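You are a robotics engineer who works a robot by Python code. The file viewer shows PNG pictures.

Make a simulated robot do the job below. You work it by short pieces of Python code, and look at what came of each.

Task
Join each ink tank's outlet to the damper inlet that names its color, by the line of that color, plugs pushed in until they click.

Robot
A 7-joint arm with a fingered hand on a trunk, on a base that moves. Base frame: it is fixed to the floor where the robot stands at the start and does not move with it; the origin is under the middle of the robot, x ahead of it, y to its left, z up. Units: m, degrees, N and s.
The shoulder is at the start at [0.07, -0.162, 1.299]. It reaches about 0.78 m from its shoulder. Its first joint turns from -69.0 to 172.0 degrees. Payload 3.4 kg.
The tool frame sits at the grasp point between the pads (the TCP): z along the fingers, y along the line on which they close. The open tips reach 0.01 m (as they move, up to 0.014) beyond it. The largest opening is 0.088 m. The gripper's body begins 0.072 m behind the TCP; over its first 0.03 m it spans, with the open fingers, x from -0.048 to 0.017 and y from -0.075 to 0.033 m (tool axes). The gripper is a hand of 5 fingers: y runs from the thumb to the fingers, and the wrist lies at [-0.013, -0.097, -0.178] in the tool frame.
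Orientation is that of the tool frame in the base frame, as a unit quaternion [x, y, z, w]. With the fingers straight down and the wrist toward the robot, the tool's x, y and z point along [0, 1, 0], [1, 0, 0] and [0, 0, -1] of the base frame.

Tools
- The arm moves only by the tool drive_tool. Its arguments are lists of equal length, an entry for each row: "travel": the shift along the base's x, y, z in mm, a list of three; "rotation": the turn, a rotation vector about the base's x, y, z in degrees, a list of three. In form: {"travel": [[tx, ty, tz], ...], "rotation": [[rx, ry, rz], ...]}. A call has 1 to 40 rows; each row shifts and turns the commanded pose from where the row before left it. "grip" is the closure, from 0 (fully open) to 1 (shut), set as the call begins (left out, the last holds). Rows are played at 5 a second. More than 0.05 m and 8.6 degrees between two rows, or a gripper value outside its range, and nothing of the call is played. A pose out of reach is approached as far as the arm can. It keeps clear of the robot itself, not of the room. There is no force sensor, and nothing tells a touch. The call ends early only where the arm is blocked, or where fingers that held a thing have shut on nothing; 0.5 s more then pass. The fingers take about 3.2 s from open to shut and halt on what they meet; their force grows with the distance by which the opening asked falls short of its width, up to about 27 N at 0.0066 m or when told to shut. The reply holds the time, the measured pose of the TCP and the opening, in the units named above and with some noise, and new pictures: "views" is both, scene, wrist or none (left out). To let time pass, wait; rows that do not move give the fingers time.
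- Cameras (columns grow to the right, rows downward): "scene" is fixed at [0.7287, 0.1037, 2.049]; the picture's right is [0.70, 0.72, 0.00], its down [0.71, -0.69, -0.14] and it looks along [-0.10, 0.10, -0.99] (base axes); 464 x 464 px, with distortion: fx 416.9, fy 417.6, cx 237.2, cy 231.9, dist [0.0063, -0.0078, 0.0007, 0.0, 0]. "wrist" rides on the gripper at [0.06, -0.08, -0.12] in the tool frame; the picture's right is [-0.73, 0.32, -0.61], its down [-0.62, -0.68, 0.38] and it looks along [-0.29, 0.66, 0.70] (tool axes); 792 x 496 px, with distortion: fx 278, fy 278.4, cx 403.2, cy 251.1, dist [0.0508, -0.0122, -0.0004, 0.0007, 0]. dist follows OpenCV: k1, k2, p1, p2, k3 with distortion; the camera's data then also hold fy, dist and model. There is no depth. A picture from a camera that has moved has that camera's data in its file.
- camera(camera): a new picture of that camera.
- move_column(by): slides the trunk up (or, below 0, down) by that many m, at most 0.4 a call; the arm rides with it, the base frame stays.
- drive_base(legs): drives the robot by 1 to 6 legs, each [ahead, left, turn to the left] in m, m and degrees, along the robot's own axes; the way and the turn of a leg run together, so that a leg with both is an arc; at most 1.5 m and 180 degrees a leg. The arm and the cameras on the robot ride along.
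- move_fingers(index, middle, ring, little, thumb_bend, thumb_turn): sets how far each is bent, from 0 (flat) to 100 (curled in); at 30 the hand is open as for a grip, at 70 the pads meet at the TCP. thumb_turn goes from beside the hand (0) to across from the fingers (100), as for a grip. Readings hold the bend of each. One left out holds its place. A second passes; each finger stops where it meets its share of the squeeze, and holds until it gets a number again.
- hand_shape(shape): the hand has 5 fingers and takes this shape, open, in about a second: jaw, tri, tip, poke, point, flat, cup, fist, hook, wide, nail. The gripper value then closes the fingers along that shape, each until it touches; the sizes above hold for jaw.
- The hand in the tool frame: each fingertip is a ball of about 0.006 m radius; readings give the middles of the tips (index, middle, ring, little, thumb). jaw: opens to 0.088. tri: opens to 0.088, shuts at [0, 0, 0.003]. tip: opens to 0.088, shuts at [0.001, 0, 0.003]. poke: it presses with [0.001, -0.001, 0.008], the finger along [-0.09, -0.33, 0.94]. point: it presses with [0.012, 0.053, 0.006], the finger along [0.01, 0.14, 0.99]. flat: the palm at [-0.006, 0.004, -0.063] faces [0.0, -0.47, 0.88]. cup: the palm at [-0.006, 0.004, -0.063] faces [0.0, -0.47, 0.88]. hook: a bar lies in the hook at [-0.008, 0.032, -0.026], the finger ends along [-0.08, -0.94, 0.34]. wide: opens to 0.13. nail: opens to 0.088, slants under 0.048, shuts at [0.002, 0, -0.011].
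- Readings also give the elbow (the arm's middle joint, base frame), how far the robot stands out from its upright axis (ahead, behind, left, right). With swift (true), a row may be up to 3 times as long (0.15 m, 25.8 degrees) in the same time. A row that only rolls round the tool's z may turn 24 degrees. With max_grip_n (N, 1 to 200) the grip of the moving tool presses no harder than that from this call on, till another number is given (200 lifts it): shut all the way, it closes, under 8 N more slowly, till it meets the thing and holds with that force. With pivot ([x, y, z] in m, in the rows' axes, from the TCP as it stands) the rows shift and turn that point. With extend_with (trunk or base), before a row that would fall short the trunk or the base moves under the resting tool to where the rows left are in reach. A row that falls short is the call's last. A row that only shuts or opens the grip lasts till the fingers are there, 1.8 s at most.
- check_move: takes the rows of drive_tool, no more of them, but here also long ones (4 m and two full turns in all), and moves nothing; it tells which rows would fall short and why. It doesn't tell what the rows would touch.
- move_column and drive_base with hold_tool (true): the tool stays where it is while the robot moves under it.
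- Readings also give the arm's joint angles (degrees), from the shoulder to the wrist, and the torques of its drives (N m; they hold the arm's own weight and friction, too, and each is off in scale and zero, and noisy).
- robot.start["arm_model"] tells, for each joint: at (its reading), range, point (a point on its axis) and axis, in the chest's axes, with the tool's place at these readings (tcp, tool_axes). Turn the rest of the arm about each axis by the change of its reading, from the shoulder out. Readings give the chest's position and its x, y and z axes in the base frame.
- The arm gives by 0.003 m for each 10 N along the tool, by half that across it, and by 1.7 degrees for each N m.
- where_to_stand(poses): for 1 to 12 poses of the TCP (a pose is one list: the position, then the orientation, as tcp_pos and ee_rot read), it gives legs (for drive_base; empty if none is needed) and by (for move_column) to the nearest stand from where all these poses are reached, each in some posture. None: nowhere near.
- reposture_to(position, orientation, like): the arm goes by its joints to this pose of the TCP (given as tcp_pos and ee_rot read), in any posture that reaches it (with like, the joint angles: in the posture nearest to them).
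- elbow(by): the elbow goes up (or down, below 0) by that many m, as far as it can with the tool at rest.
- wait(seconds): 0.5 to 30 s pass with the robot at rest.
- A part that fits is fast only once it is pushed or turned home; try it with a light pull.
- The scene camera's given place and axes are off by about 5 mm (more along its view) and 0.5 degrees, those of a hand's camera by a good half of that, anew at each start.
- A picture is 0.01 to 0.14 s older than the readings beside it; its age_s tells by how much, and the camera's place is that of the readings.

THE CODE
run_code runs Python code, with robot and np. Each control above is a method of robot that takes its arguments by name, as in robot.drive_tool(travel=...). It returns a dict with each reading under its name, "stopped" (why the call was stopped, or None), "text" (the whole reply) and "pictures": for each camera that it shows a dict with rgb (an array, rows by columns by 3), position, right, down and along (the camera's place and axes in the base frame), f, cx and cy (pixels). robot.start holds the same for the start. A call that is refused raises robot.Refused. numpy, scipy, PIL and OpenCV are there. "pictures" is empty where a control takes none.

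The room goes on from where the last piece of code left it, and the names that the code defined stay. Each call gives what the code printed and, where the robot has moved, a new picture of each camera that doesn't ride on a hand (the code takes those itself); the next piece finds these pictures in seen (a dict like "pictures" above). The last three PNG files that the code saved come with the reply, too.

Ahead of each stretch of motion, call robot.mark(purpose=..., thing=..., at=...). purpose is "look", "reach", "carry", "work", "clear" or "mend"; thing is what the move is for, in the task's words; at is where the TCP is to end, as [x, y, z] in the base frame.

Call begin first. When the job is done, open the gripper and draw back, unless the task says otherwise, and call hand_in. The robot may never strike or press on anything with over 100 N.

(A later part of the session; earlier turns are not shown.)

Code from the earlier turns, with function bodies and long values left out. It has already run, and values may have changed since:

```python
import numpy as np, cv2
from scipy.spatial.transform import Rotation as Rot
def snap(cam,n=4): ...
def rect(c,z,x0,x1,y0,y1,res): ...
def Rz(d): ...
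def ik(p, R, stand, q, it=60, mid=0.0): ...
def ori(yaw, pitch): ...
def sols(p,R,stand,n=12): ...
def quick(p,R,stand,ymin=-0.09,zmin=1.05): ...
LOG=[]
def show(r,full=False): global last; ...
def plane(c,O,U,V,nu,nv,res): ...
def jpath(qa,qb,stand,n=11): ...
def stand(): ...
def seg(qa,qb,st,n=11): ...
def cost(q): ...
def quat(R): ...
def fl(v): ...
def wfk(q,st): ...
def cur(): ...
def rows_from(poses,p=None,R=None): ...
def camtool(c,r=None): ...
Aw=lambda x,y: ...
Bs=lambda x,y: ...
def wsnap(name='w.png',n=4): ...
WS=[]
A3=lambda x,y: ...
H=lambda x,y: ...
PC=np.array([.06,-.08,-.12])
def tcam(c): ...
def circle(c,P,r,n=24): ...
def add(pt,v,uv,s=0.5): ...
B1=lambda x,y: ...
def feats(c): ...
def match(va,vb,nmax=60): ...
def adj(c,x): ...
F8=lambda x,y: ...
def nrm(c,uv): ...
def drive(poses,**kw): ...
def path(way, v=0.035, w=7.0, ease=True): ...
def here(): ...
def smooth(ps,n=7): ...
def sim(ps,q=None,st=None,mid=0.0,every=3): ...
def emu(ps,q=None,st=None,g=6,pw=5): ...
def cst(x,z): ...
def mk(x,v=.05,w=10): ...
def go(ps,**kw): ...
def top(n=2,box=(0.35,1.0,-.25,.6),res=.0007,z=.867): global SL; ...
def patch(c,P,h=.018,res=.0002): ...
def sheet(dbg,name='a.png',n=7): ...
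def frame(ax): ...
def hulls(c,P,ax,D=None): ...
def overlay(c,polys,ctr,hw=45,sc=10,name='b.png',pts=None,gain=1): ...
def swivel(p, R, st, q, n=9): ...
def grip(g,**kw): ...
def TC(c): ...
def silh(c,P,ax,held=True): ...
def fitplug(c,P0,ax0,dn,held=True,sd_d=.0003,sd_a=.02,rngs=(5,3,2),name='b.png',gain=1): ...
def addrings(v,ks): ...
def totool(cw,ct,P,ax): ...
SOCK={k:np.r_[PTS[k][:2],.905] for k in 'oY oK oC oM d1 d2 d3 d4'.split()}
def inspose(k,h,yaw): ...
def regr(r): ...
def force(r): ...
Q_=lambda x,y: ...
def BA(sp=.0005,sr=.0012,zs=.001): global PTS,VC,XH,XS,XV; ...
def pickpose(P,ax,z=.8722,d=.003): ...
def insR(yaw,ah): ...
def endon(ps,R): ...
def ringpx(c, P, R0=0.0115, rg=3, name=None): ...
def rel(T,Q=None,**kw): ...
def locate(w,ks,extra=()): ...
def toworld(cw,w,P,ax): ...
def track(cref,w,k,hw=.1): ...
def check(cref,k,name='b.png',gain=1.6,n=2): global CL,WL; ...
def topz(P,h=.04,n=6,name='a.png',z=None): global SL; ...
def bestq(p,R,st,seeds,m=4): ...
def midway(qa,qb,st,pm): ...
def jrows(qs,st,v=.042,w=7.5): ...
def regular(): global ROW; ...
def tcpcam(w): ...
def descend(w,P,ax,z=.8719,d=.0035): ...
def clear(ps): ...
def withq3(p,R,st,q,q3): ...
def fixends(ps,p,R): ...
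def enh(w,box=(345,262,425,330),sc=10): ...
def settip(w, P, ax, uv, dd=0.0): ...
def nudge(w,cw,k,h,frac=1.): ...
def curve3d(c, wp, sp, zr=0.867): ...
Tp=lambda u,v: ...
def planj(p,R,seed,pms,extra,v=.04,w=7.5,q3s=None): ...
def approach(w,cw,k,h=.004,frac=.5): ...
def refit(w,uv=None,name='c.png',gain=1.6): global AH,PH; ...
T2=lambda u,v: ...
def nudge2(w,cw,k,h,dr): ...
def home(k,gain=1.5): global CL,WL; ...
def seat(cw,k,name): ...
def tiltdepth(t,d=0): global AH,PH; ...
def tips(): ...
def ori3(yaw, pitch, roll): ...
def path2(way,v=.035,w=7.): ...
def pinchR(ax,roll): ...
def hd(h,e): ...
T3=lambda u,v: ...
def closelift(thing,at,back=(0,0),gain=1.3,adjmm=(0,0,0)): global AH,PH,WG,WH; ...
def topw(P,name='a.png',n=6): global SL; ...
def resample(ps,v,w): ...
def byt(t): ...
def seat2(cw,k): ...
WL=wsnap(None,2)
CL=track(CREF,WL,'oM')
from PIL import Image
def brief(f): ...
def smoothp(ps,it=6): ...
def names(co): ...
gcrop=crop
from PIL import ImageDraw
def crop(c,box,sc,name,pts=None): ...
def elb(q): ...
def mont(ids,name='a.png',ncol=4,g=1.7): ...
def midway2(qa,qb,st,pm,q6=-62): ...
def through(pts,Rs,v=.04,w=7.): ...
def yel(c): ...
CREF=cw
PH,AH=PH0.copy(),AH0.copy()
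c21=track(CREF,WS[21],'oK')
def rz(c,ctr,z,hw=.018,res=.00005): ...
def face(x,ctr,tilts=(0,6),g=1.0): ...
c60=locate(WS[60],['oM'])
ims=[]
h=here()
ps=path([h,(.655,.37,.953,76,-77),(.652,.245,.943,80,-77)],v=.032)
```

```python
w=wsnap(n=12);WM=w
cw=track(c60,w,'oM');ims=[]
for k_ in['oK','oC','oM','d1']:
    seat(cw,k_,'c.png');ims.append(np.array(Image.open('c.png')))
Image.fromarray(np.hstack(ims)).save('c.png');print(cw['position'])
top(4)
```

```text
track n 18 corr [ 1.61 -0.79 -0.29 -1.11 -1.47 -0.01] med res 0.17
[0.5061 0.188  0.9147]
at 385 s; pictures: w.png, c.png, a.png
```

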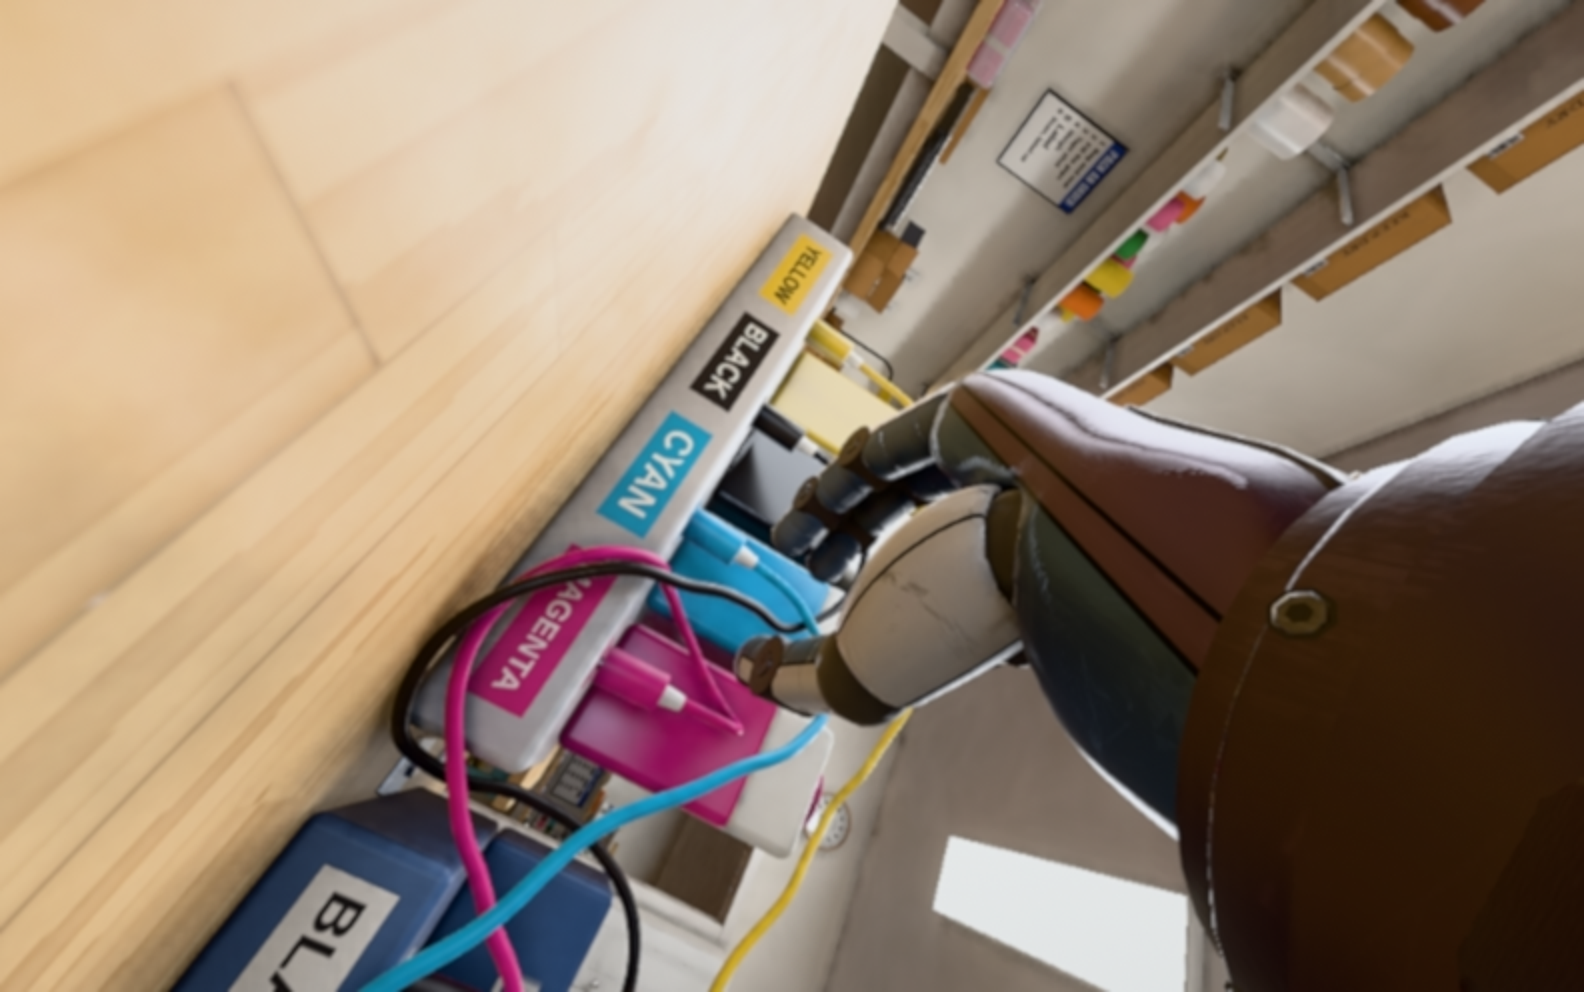

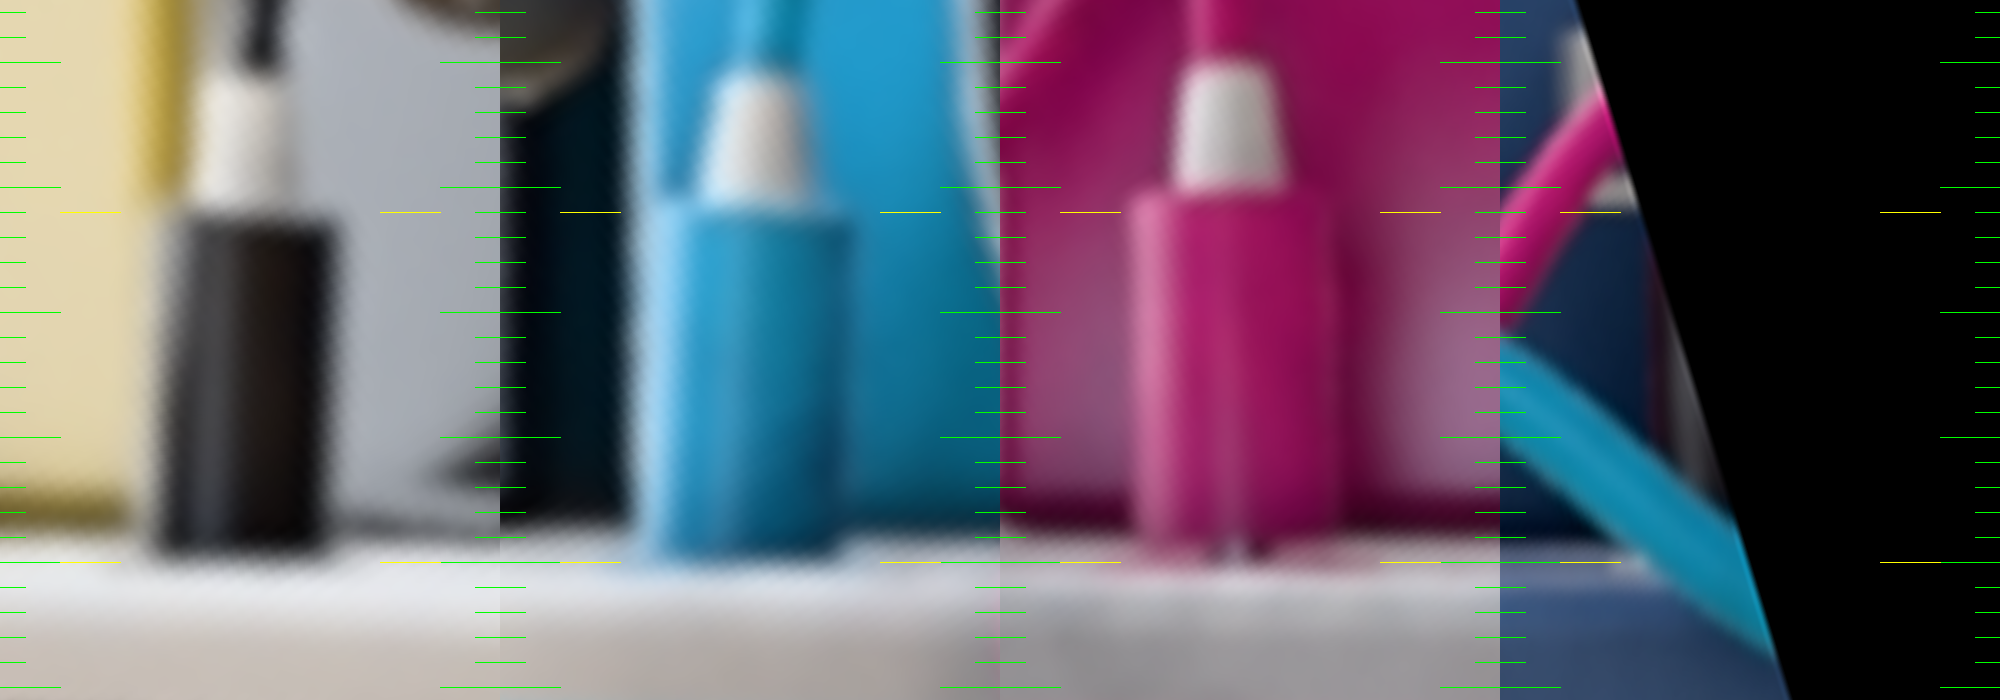

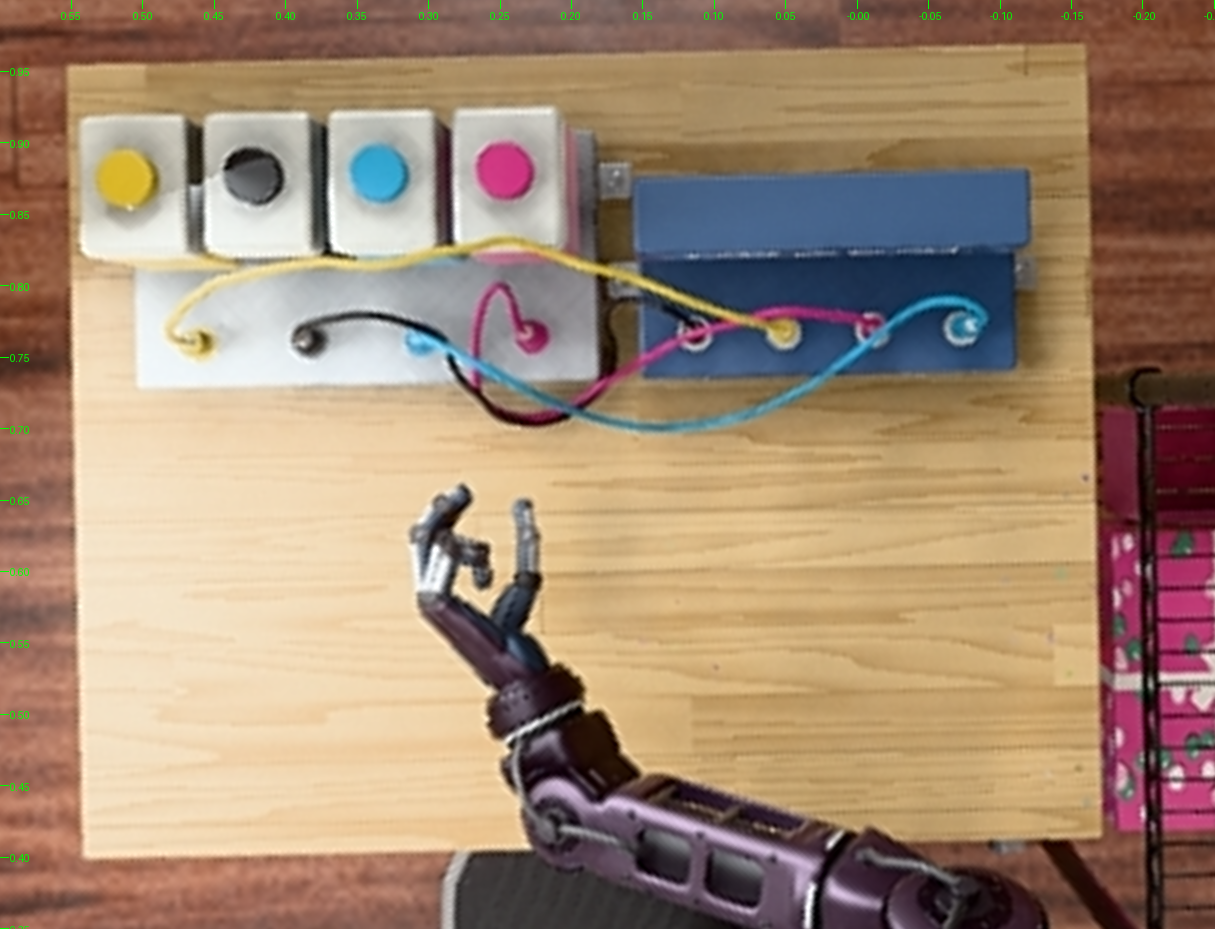

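```python
SL=adj(snap('scene',4),XS)
f=lambda u,v:(1-v*.0007,.6-u*.0007)
print('cyan');curve3d(cw,np.array([(757,565),(790,595),(815,640),(826,685),(820,725),(790,752),(730,772),(660,805),(590,835),(510,908),(440,950),(370,990)])/2,[f(440,340),f(460,350),f(480,362),f(500,373),f(520,385),f(545,398),f(570,409),f(600,419),f(640,427),f(680,427)])
print('magenta');curve3d(cw,np.array([(742,730),(715,690),(690,640),(672,595),(660,565),(620,552),(570,560),(520,585),(475,635),(455,700),(458,790),(480,890)])/2,[f(495,287),f(484,305),f(479,330),f(477,360),f(477,385),f(495,408),f(525,415),f(560,412),f(590,395)])
print('black');curve3d(cw,np.array([(835,612),(800,630),(770,618),(730,595),(680,580),(630,568),(570,573),(490,600),(430,650),(400,710),(410,755)])/2,[f(420,323),f(441,338),f(452,362),f(465,383),f(480,400),f(500,415),f(530,422),f(560,418)])
for e_ in LOG:
    if e_['time_s'] in(353.2,378.5,270.7,299.3,311.7,352.3,377.8):
        Q=Rot.from_quat(e_['ee_rot']).as_matrix();print(e_['time_s'],np.degrees(np.arctan2(Q[1,1],Q[0,1])).round(1),Q[:,2].round(3),Q[:,1].round(3))
for i,kk,cr in((154,'d4',None),(153,'d4',None),(103,'oC',c21),(104,'oC',c21),(127,'oM',c60),(128,'oM',c60),(125,'oM',c60),(len(WS)-6,'oY',CREF),(len(WS)-5,'oY',CREF)):
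    c2=track(cr,WS[i],kk) if cr else track(locate(WS[147],['d4']),WS[i],kk)
    o,_=toworld(c2,WS[i],np.zeros(3),AH);Q=np.array([toworld(c2,WS[i],np.zeros(3),e)[1] for e in np.eye(3)]).T
    print('   ',i,kk,'plug centre in tool',(Q.T@(SOCK[kk]+[0,0,.014]-o)*1000).round(1),'axis',(-Q[2]).round(3))
```

```text
cyan
[0.759 0.272 0.993] 0.3
[0.752 0.259 0.999] 0.3
[0.745 0.246 0.999] 0.5
[0.738 0.234 0.996] 0.5
[0.73  0.223 0.987] 0.3
[0.722 0.209 0.969] 0.4
[0.715 0.194 0.953] 0.6
[0.708 0.176 0.934] 0.2
[0.702 0.15  0.92 ] 0.6
[0.702 0.123 0.907] 24.7
magenta
[0.794 0.242 0.961] 0.2
[0.783 0.251 0.941] 0.1
[0.767 0.256 0.928] 0.1
[0.747 0.259 0.917] 0.1
[0.73 0.26 0.91] 0.2
[0.715 0.247 0.92 ] 0.3
[0.711 0.223 0.953] 0.3
[0.712 0.208 0.871] 0.5
[0.724 0.186 0.879] 0.7
black
[0.769 0.286 0.986] 0.5
[0.761 0.276 0.962] 0.1
[0.745 0.271 0.949] 0.0
[0.732 0.265 0.932] 0.2
[0.72  0.257 0.916] 0.2
[0.71  0.247 0.895] 0.3
[0.705 0.228 0.876] 0.3
[0.707 0.208 0.865] 0.5
270.7 68.2 [ 0.918 -0.362 -0.164] [0.372 0.928 0.033]
299.3 83.8 [ 0.981 -0.1   -0.167] [0.108 0.993 0.039]
311.7 97.1 [ 0.965  0.123 -0.23 ] [-0.124  0.992  0.009]
352.3 76.1 [ 0.957 -0.224 -0.187] [0.24  0.968 0.068]
353.2 76.2 [ 0.956 -0.223 -0.193] [0.238 0.969 0.061]
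377.8 77.7 [ 0.964 -0.21  -0.167] [0.214 0.977 0.006]
378.5 77.8 [ 0.963 -0.208 -0.172] [0.212 0.977 0.004]
pose corr [ 0.09 -0.62  0.02 -0.58 -0.09 -0.19] res [ 0.  -0.1]
track n 59 corr [-0.32 -0.72 -1.19  0.04 -0.03 -1.07] med res 0.03
    154 d4 plug centre in tool [ 5.7 -0.9  4. ] axis [ 0.98  -0.067  0.188]
pose corr [ 0.09 -0.62  0.02 -0.58 -0.09 -0.19] res [ 0.  -0.1]
track n 60 corr [ 1.86  0.76 -1.03 -0.25 -0.99  0.41] med res 0.04
    153 d4 plug centre in tool [ 0.4 -1.8  3.7] axis [ 0.979 -0.062  0.193]
track n 43 corr [ 0.43  0.75  0.72  1.15 -0.31 -1.07] med res 0.04
    103 oC plug centre in tool [ 2.2 -0.7  2.1] axis [ 0.985 -0.03   0.167]
track n 43 corr [-1.49 -0.12 -0.67  0.54  0.31 -2.14] med res 0.04
    104 oC plug centre in tool [-1.  -0.8  1.9] axis [ 0.986 -0.032  0.165]
track n 23 corr [ 0.29  0.91  1.06 -1.24 -0.86  0.18] med res 0.22
    127 oM plug centre in tool [ 3.8 -3.8  3.4] axis [ 0.973 -0.006  0.232]
track n 24 corr [-0.16  0.14 -1.81  0.7   0.45 -0.11] med res 0.1
    128 oM plug centre in tool [ 1.3 -3.7  5.6] axis [ 0.973 -0.009  0.23 ]
track n 22 corr [-0.09 -0.58 -0.36 -0.85 -0.04  0.01] med res 0.17
    125 oM plug centre in tool [5.9 0.7 4.8] axis [0.971 0.    0.24 ]
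track n 38 corr [-0.16 -0.18 -0.03  0.46  0.03 -0.66] med res 0.03
    168 oY plug centre in tool [-0.4 -4.2  2.2] axis [ 0.986 -0.005  0.167]
track n 37 corr [-0.23 -0.05  0.14  0.39 -0.5  -1.39] med res 0.03
    169 oY plug centre in tool [-1.6 -3.3  2.4] axis [ 0.985 -0.005  0.173]
at 385 s; pictures: none, as the robot has not moved
```

```python
k='oM';CREF=c60
Rg=ori(82,-78);pin_t=np.array([.0028,-.001,.001])
pg=SOCK[k]+[0,0,.015]-Rg@pin_t;print(pg,(pg+Rg@PC))
h=here()
ps=path([h,(.70,.222,.932,81,-77.5),(pg[0]-.014,pg[1],pg[2]+.001,82,-78)],v=.022)
robot.mark(purpose='mend',thing='magenta plug stands 1 mm proud of the magenta tank outlet',at=fl(pg))
r=go(ps,grip=.72)
```

```text
[0.7627 0.2242 0.9234] [0.6229 0.163  0.8897]
{'stopped': None, 'time_s': 387.8, 'tcp_pos': [0.7504, 0.2255, 0.9239], 'finger_gap': 0.0253, 'joint angles': [-22.8, 39.8, -9.4, 77.1, -82.0, -42.5, 55.8], 'elbow': [0.4665, -0.0077, 1.1531], 'chest position': [0.1419, 0.1339, 1.3874]}
at 388 s; pictures: scene
```

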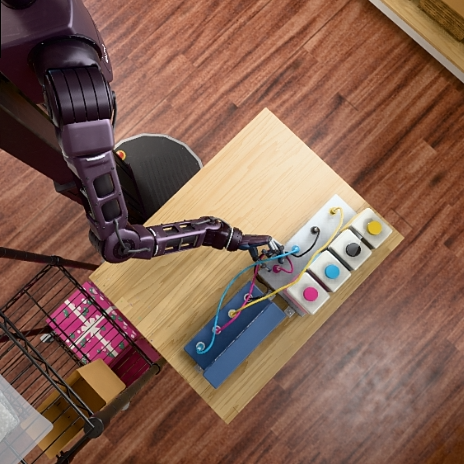

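```python
def intool(n=4,name='w.png'):
    global WL,CL
    WL=wsnap(name,n);CL=track(CREF,WL,k)
    o,_=toworld(CL,WL,np.zeros(3),AH);Q=np.array([toworld(CL,WL,np.zeros(3),e)[1] for e in np.eye(3)]).T
    print('tcp',o,'socket axis (14 mm up) in tool',(Q.T@(SOCK[k]+[0,0,.014]-o)*1000).round(1),'axis',(-Q[2]).round(3),'camz',CL['position'][2].round(4))
    seat(CL,k,'c.png');a=np.array(Image.open('c.png')).astype(float);a=(255*(a/255)**.7).astype(np.uint8);Image.fromarray(a).save('c.png')
    return o,a
o,S0_=intool()
topw(SOCK[k])
```

```text
track n 26 corr [ 1.25  0.9  -1.15 -0.14  0.56  2.15] med res 0.12
tcp [0.7492 0.2257 0.9245] socket axis (14 mm up) in tool [ 2.  -0.6 14.7] axis [0.978 0.005 0.21 ] camz 0.8924
at 388 s; pictures: w.png, c.png, a.png
```

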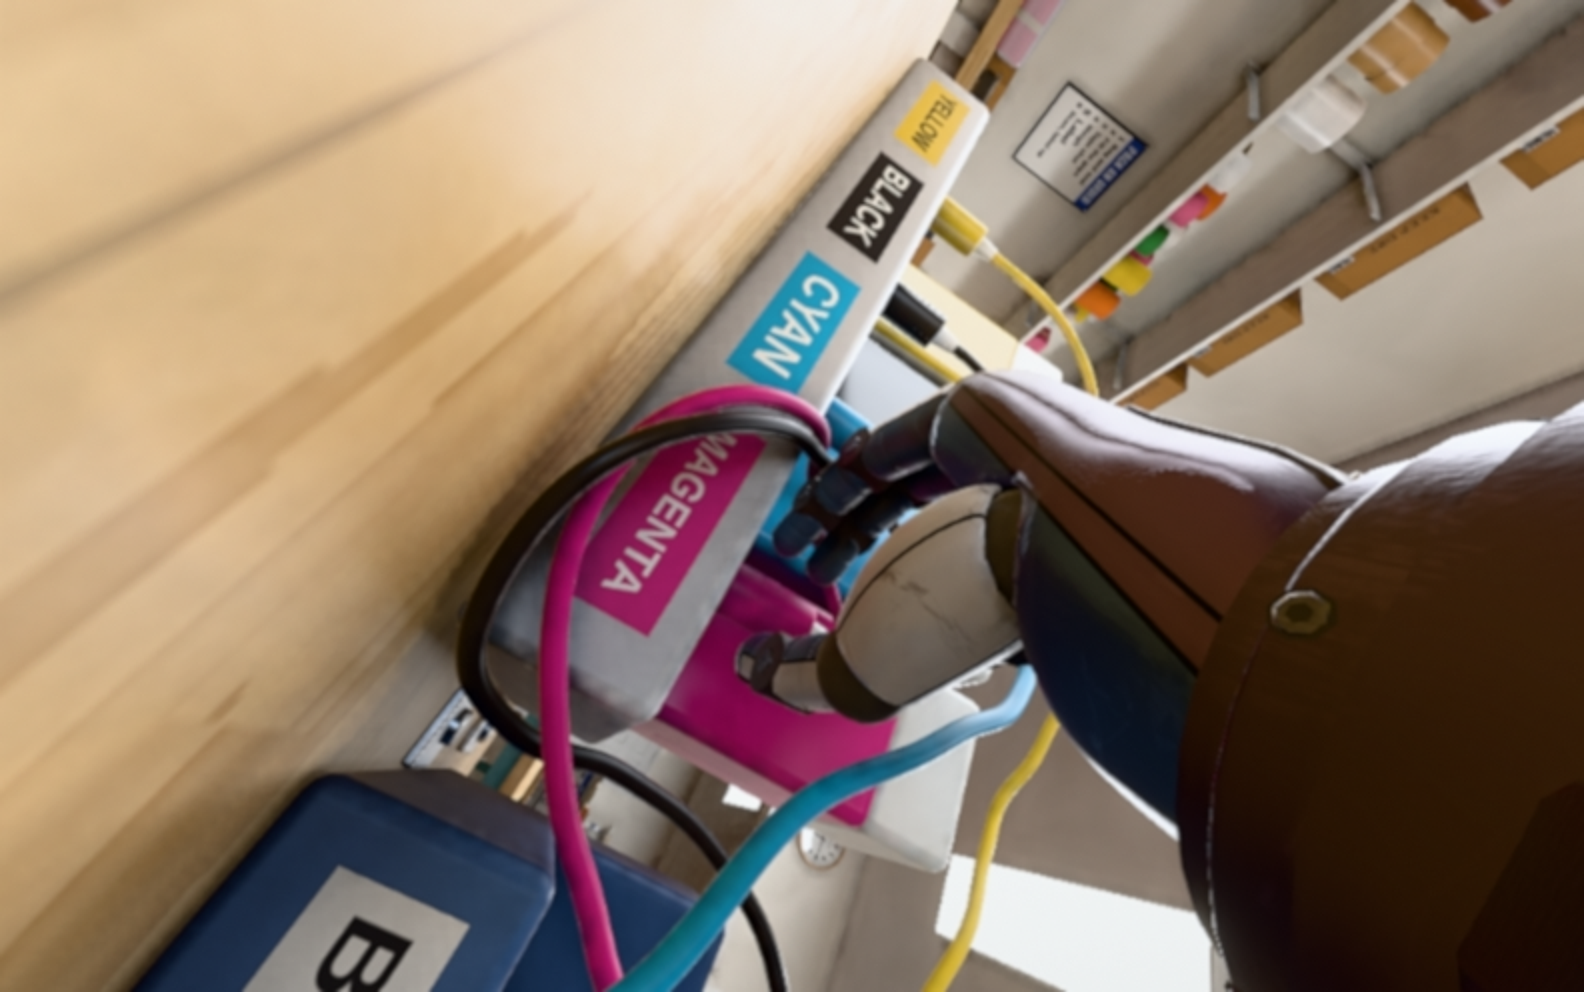

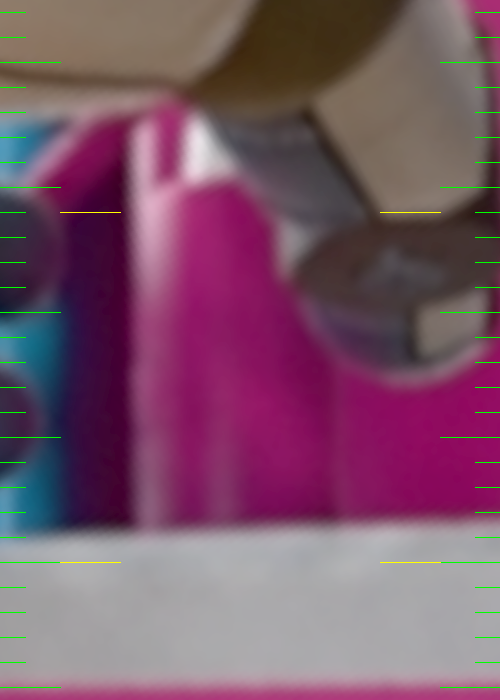

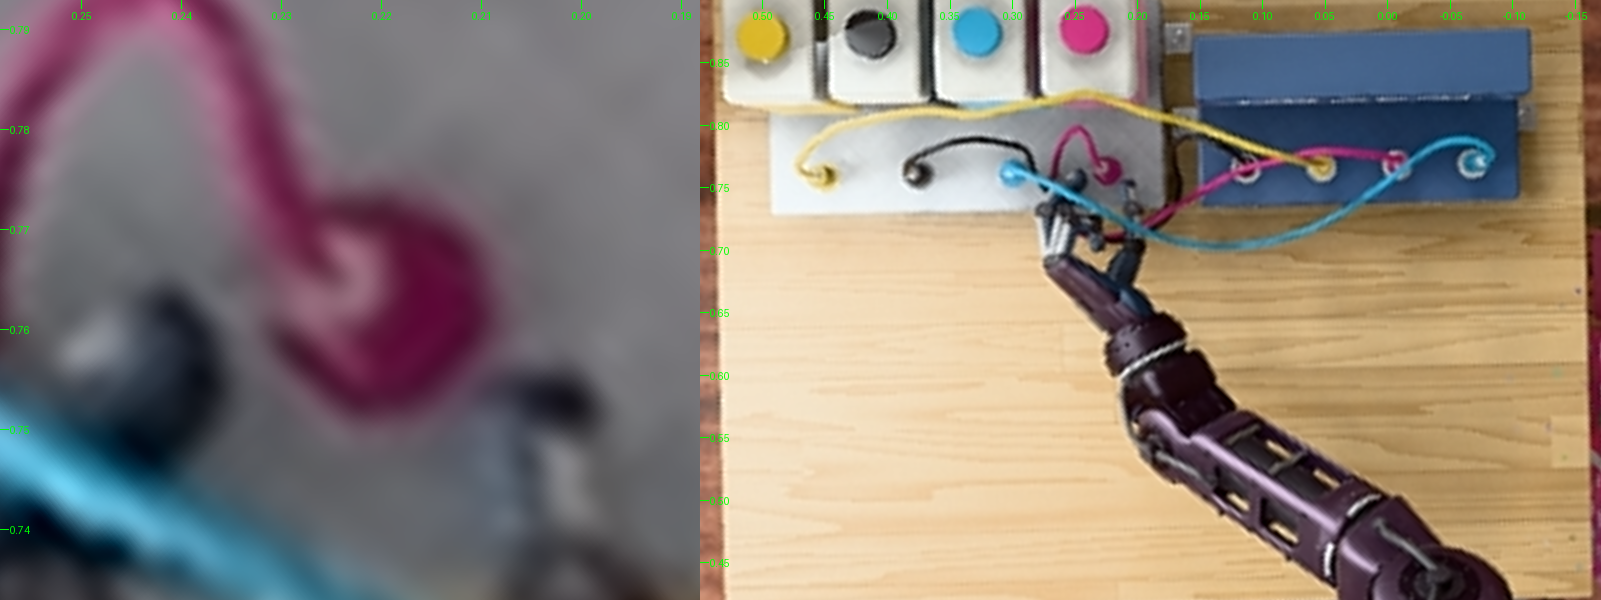

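```python
r=rel([[8.5,-.7,-.8],[4.5,-.3,-.3]])
o,_=intool(2,None)
dd=(np.array([.7627,.2245,.9234])-o)*1000;print(dd)
dd=np.where(np.abs(dd)>.6,dd*.8,0)
r=rel([list(dd)],grip=1.0,max_grip_n=22)
if r['finger_gap']>.013:r=grip(1.0)
print(r['fingertips'],force(r)[1].round(1))
```

```text
{'stopped': None, 'time_s': 388.8, 'tcp_pos': [0.7621, 0.2243, 0.9232], 'finger_gap': 0.0253, 'joint angles': [-21.2, 40.6, -9.8, 74.1, -83.0, -41.3, 58.4], 'elbow': [0.4734, -0.0016, 1.1546], 'chest position': [0.1417, 0.134, 1.3874]}
F [-1.4 -0.5  1.5]
track n 26 corr [-0.18  0.18 -0.91  1.28 -0.13 -1.38] med res 0.36
tcp [0.7622 0.225  0.9236] socket axis (14 mm up) in tool [ 3.9 -1.7  1.9] axis [0.978 0.004 0.211] camz 0.8916
[ 0.5122 -0.4843 -0.2368]
{'stopped': None, 'time_s': 390.4, 'tcp_pos': [0.7649, 0.226, 0.9253], 'finger_gap': 0.0056, 'joint angles': [-20.9, 40.6, -9.7, 74.1, -83.0, -41.3, 58.4], 'elbow': [0.4734, 0.0014, 1.1525], 'chest position': [0.1428, 0.1354, 1.3885]}
F [1.3 2.  4.7]
[[0.0111, 0.0079, 0.0028], [-0.0056, 0.009, 0.0032], [-0.0214, -0.0068, -0.0504], [-0.0298, -0.0058, -0.0549], [0.0018, -0.0132, 0.002]] [1.3 2.  4.7]
at 391 s; pictures: scene, c.png
```

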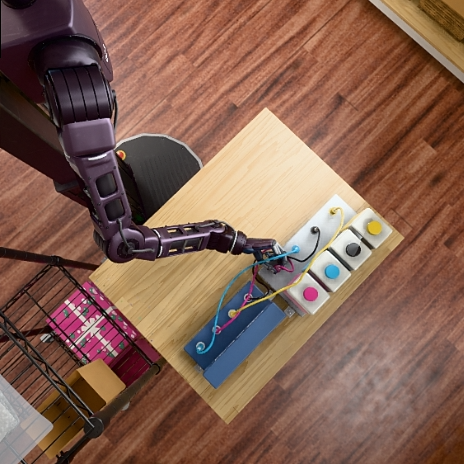

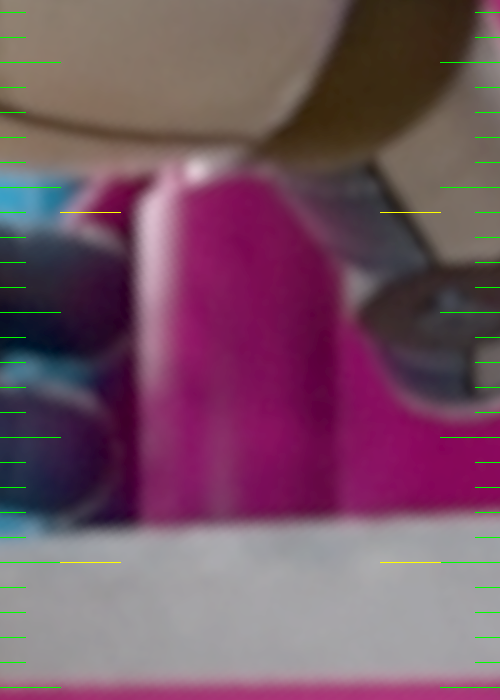

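```python
o,S1_=intool()
topw(SOCK[k])
```

```text
track n 27 corr [ 1.01  0.01 -0.36 -0.12 -0.14  0.57] med res 0.55
tcp [0.7638 0.2271 0.9246] socket axis (14 mm up) in tool [ 5.1 -4.1  0.8] axis [0.978 0.    0.211] camz 0.8923
at 391 s; pictures: w.png, c.png, a.png
```

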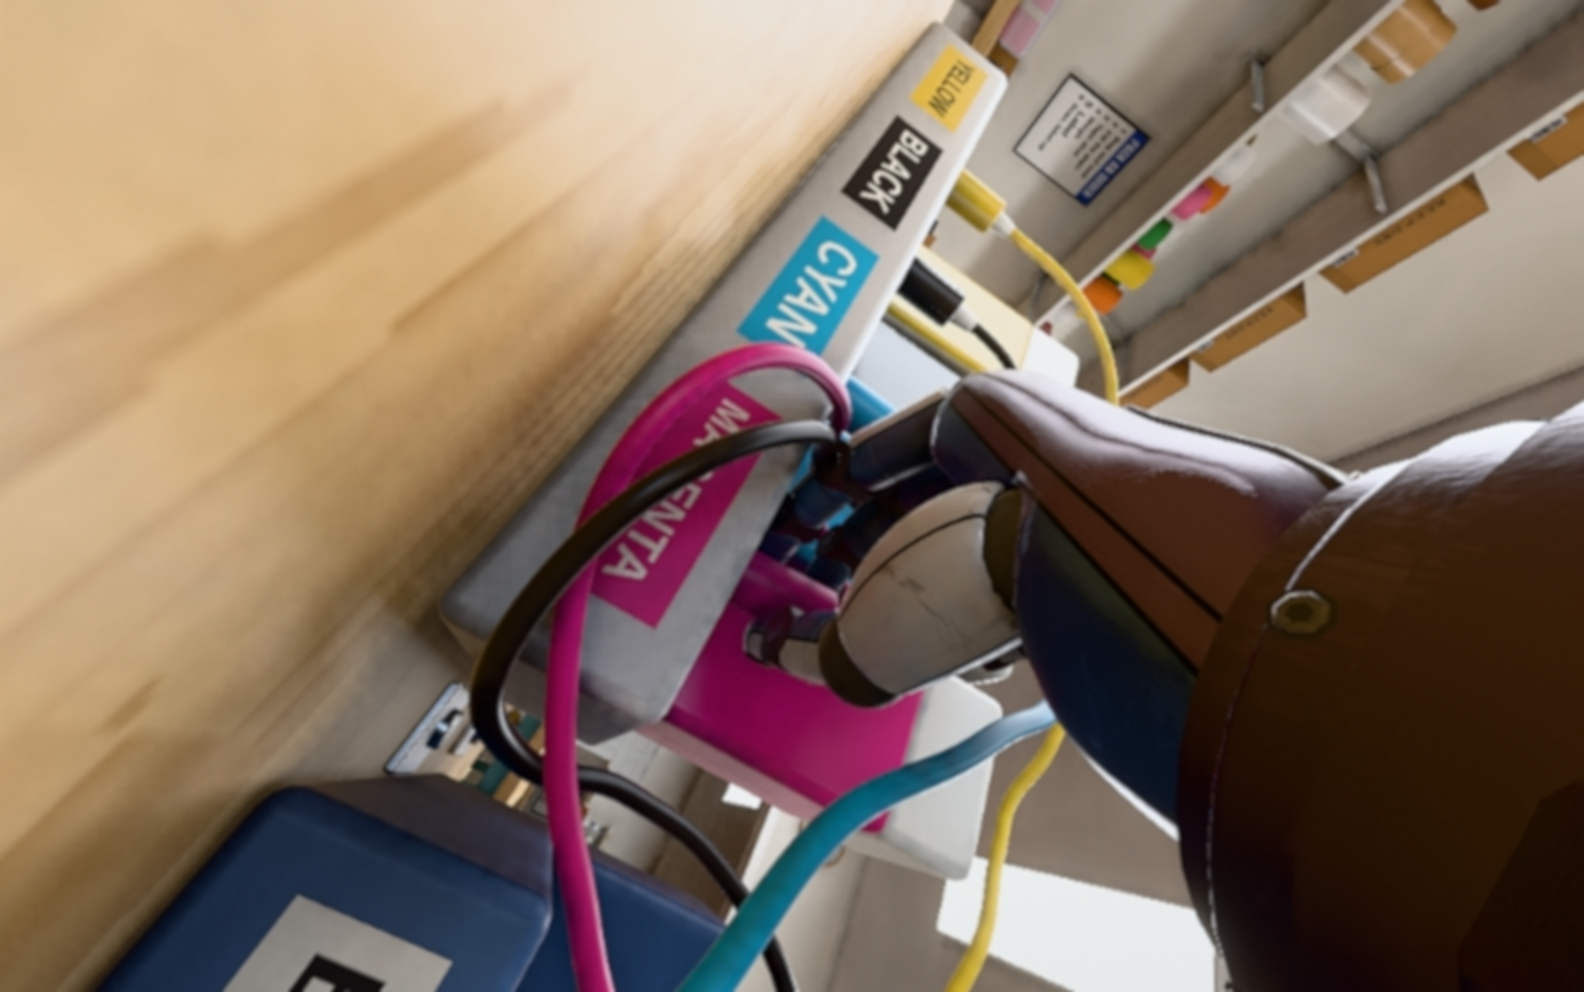

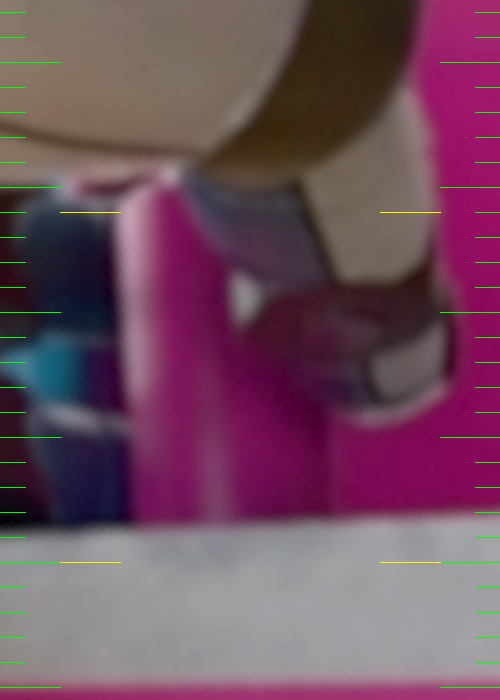

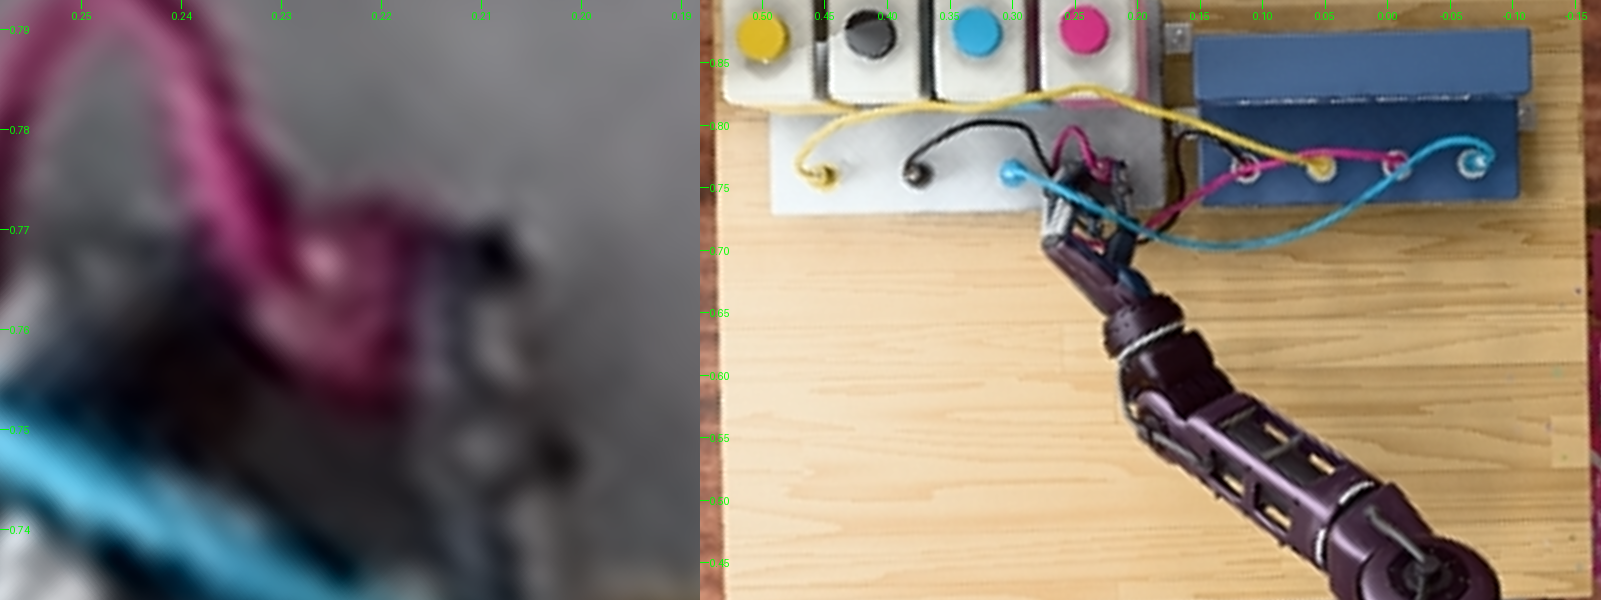

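```python
w=wsnap(None,16)
ims=[gcrop(np.asarray(x['rgb']).astype(float),(355,165,475,345),5,1.25,.5) for x in(WS[-4],WS[-3],w)]
Image.fromarray(np.hstack(ims)).save('b.png')
sn=adj(snap('scene',12),XS)
im=rect(sn,.93,.69,.82,.18,.32,.00015);a=np.array(im).astype(float);Image.fromarray((255*(a/255)**.6).astype(np.uint8)).save('a.png')
```

```text
at 391 s; pictures: b.png, a.png
```

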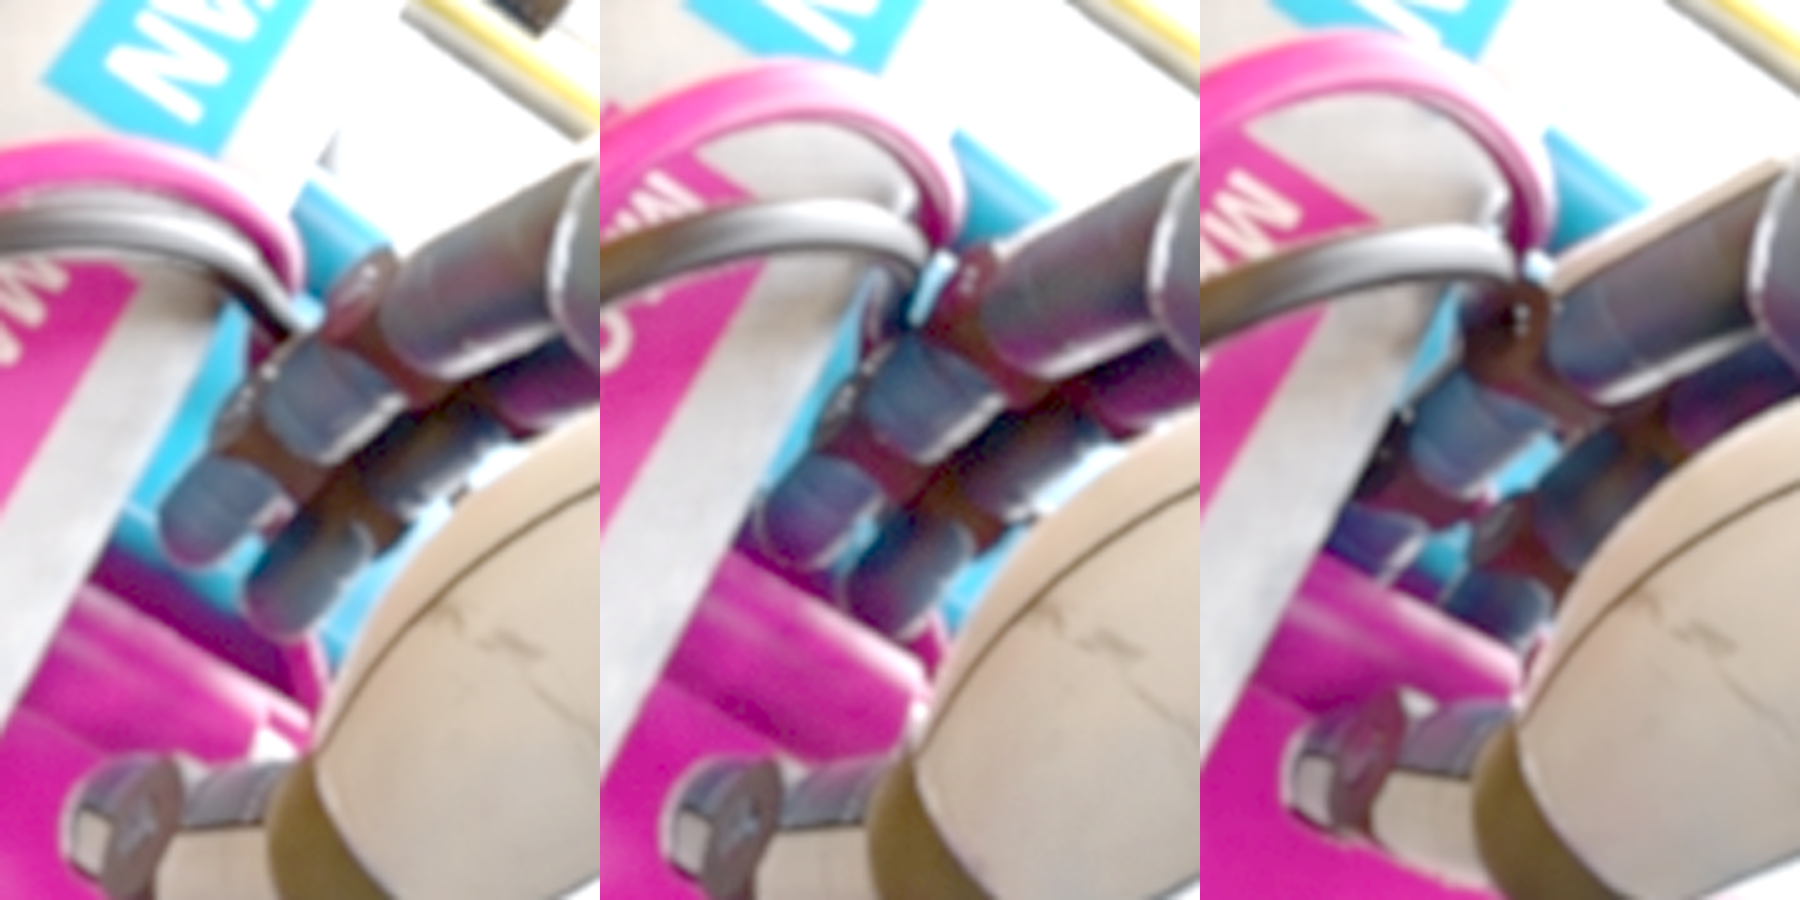

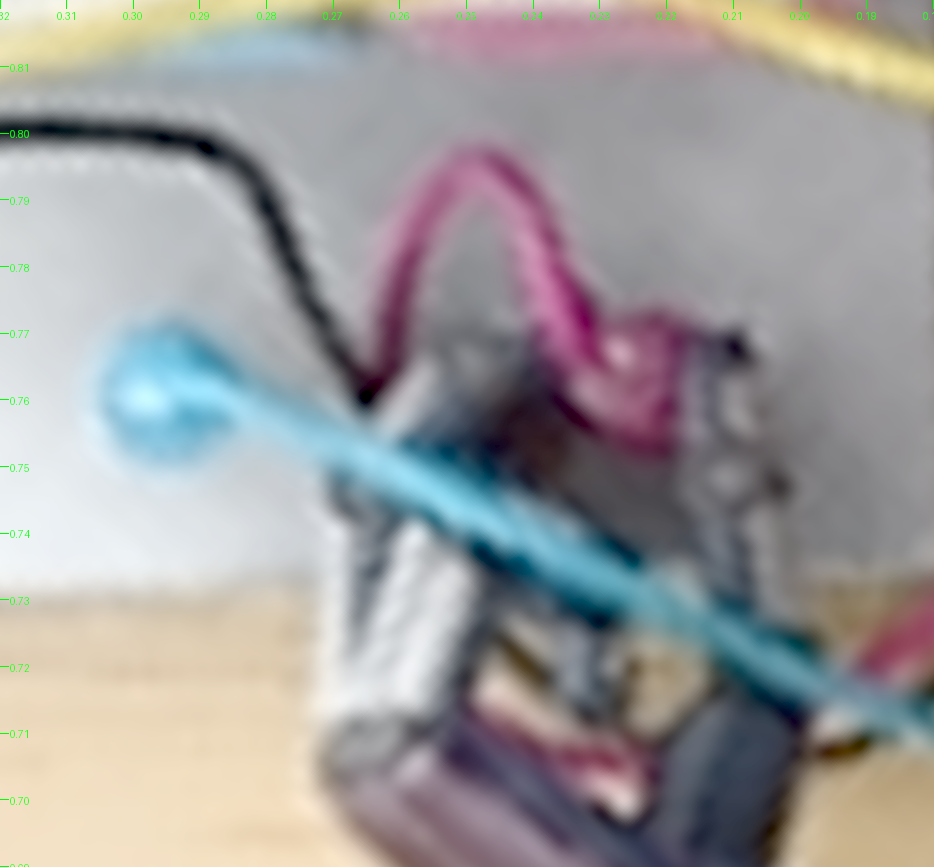

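```python
robot.mark(purpose='work',thing='press the magenta plug home in the magenta tank outlet',at=fl(cur()[0]+[0,-.001,-.004]))
r=rel([[-.4,-1.0,-2.2],[-.2,-.7,-2.2],[0,-.3,-2.1]])
print(r['fingertips'])
o,S2_=intool(4,None)
Image.fromarray(np.hstack([S0_,S1_,S2_])).save('c.png')
topw(SOCK[k])
```

```text
{'stopped': None, 'time_s': 391.5, 'tcp_pos': [0.7644, 0.2275, 0.9219], 'finger_gap': 0.0049, 'joint angles': [-20.2, 40.4, -10.3, 72.6, -84.5, -41.7, 60.3], 'elbow': [0.473, 0.0023, 1.1525], 'chest position': [0.1396, 0.1351, 1.3892]}
F [ 5.   5.2 13.6]
[[0.0111, 0.0079, 0.0028], [-0.009, 0.0085, 0.0043], [-0.0217, -0.0036, -0.0551], [-0.0318, -0.0049, -0.0585], [-0.0001, -0.013, 0.0024]]
track n 22 corr [ 0.14  0.78 -0.02  0.64  0.76  1.18] med res 0.14
tcp [0.7635 0.227  0.9235] socket axis (14 mm up) in tool [ 4.  -3.9  0.8] axis [ 0.979 -0.006  0.203] camz 0.8896
at 392 s; pictures: scene, c.png, a.png
```

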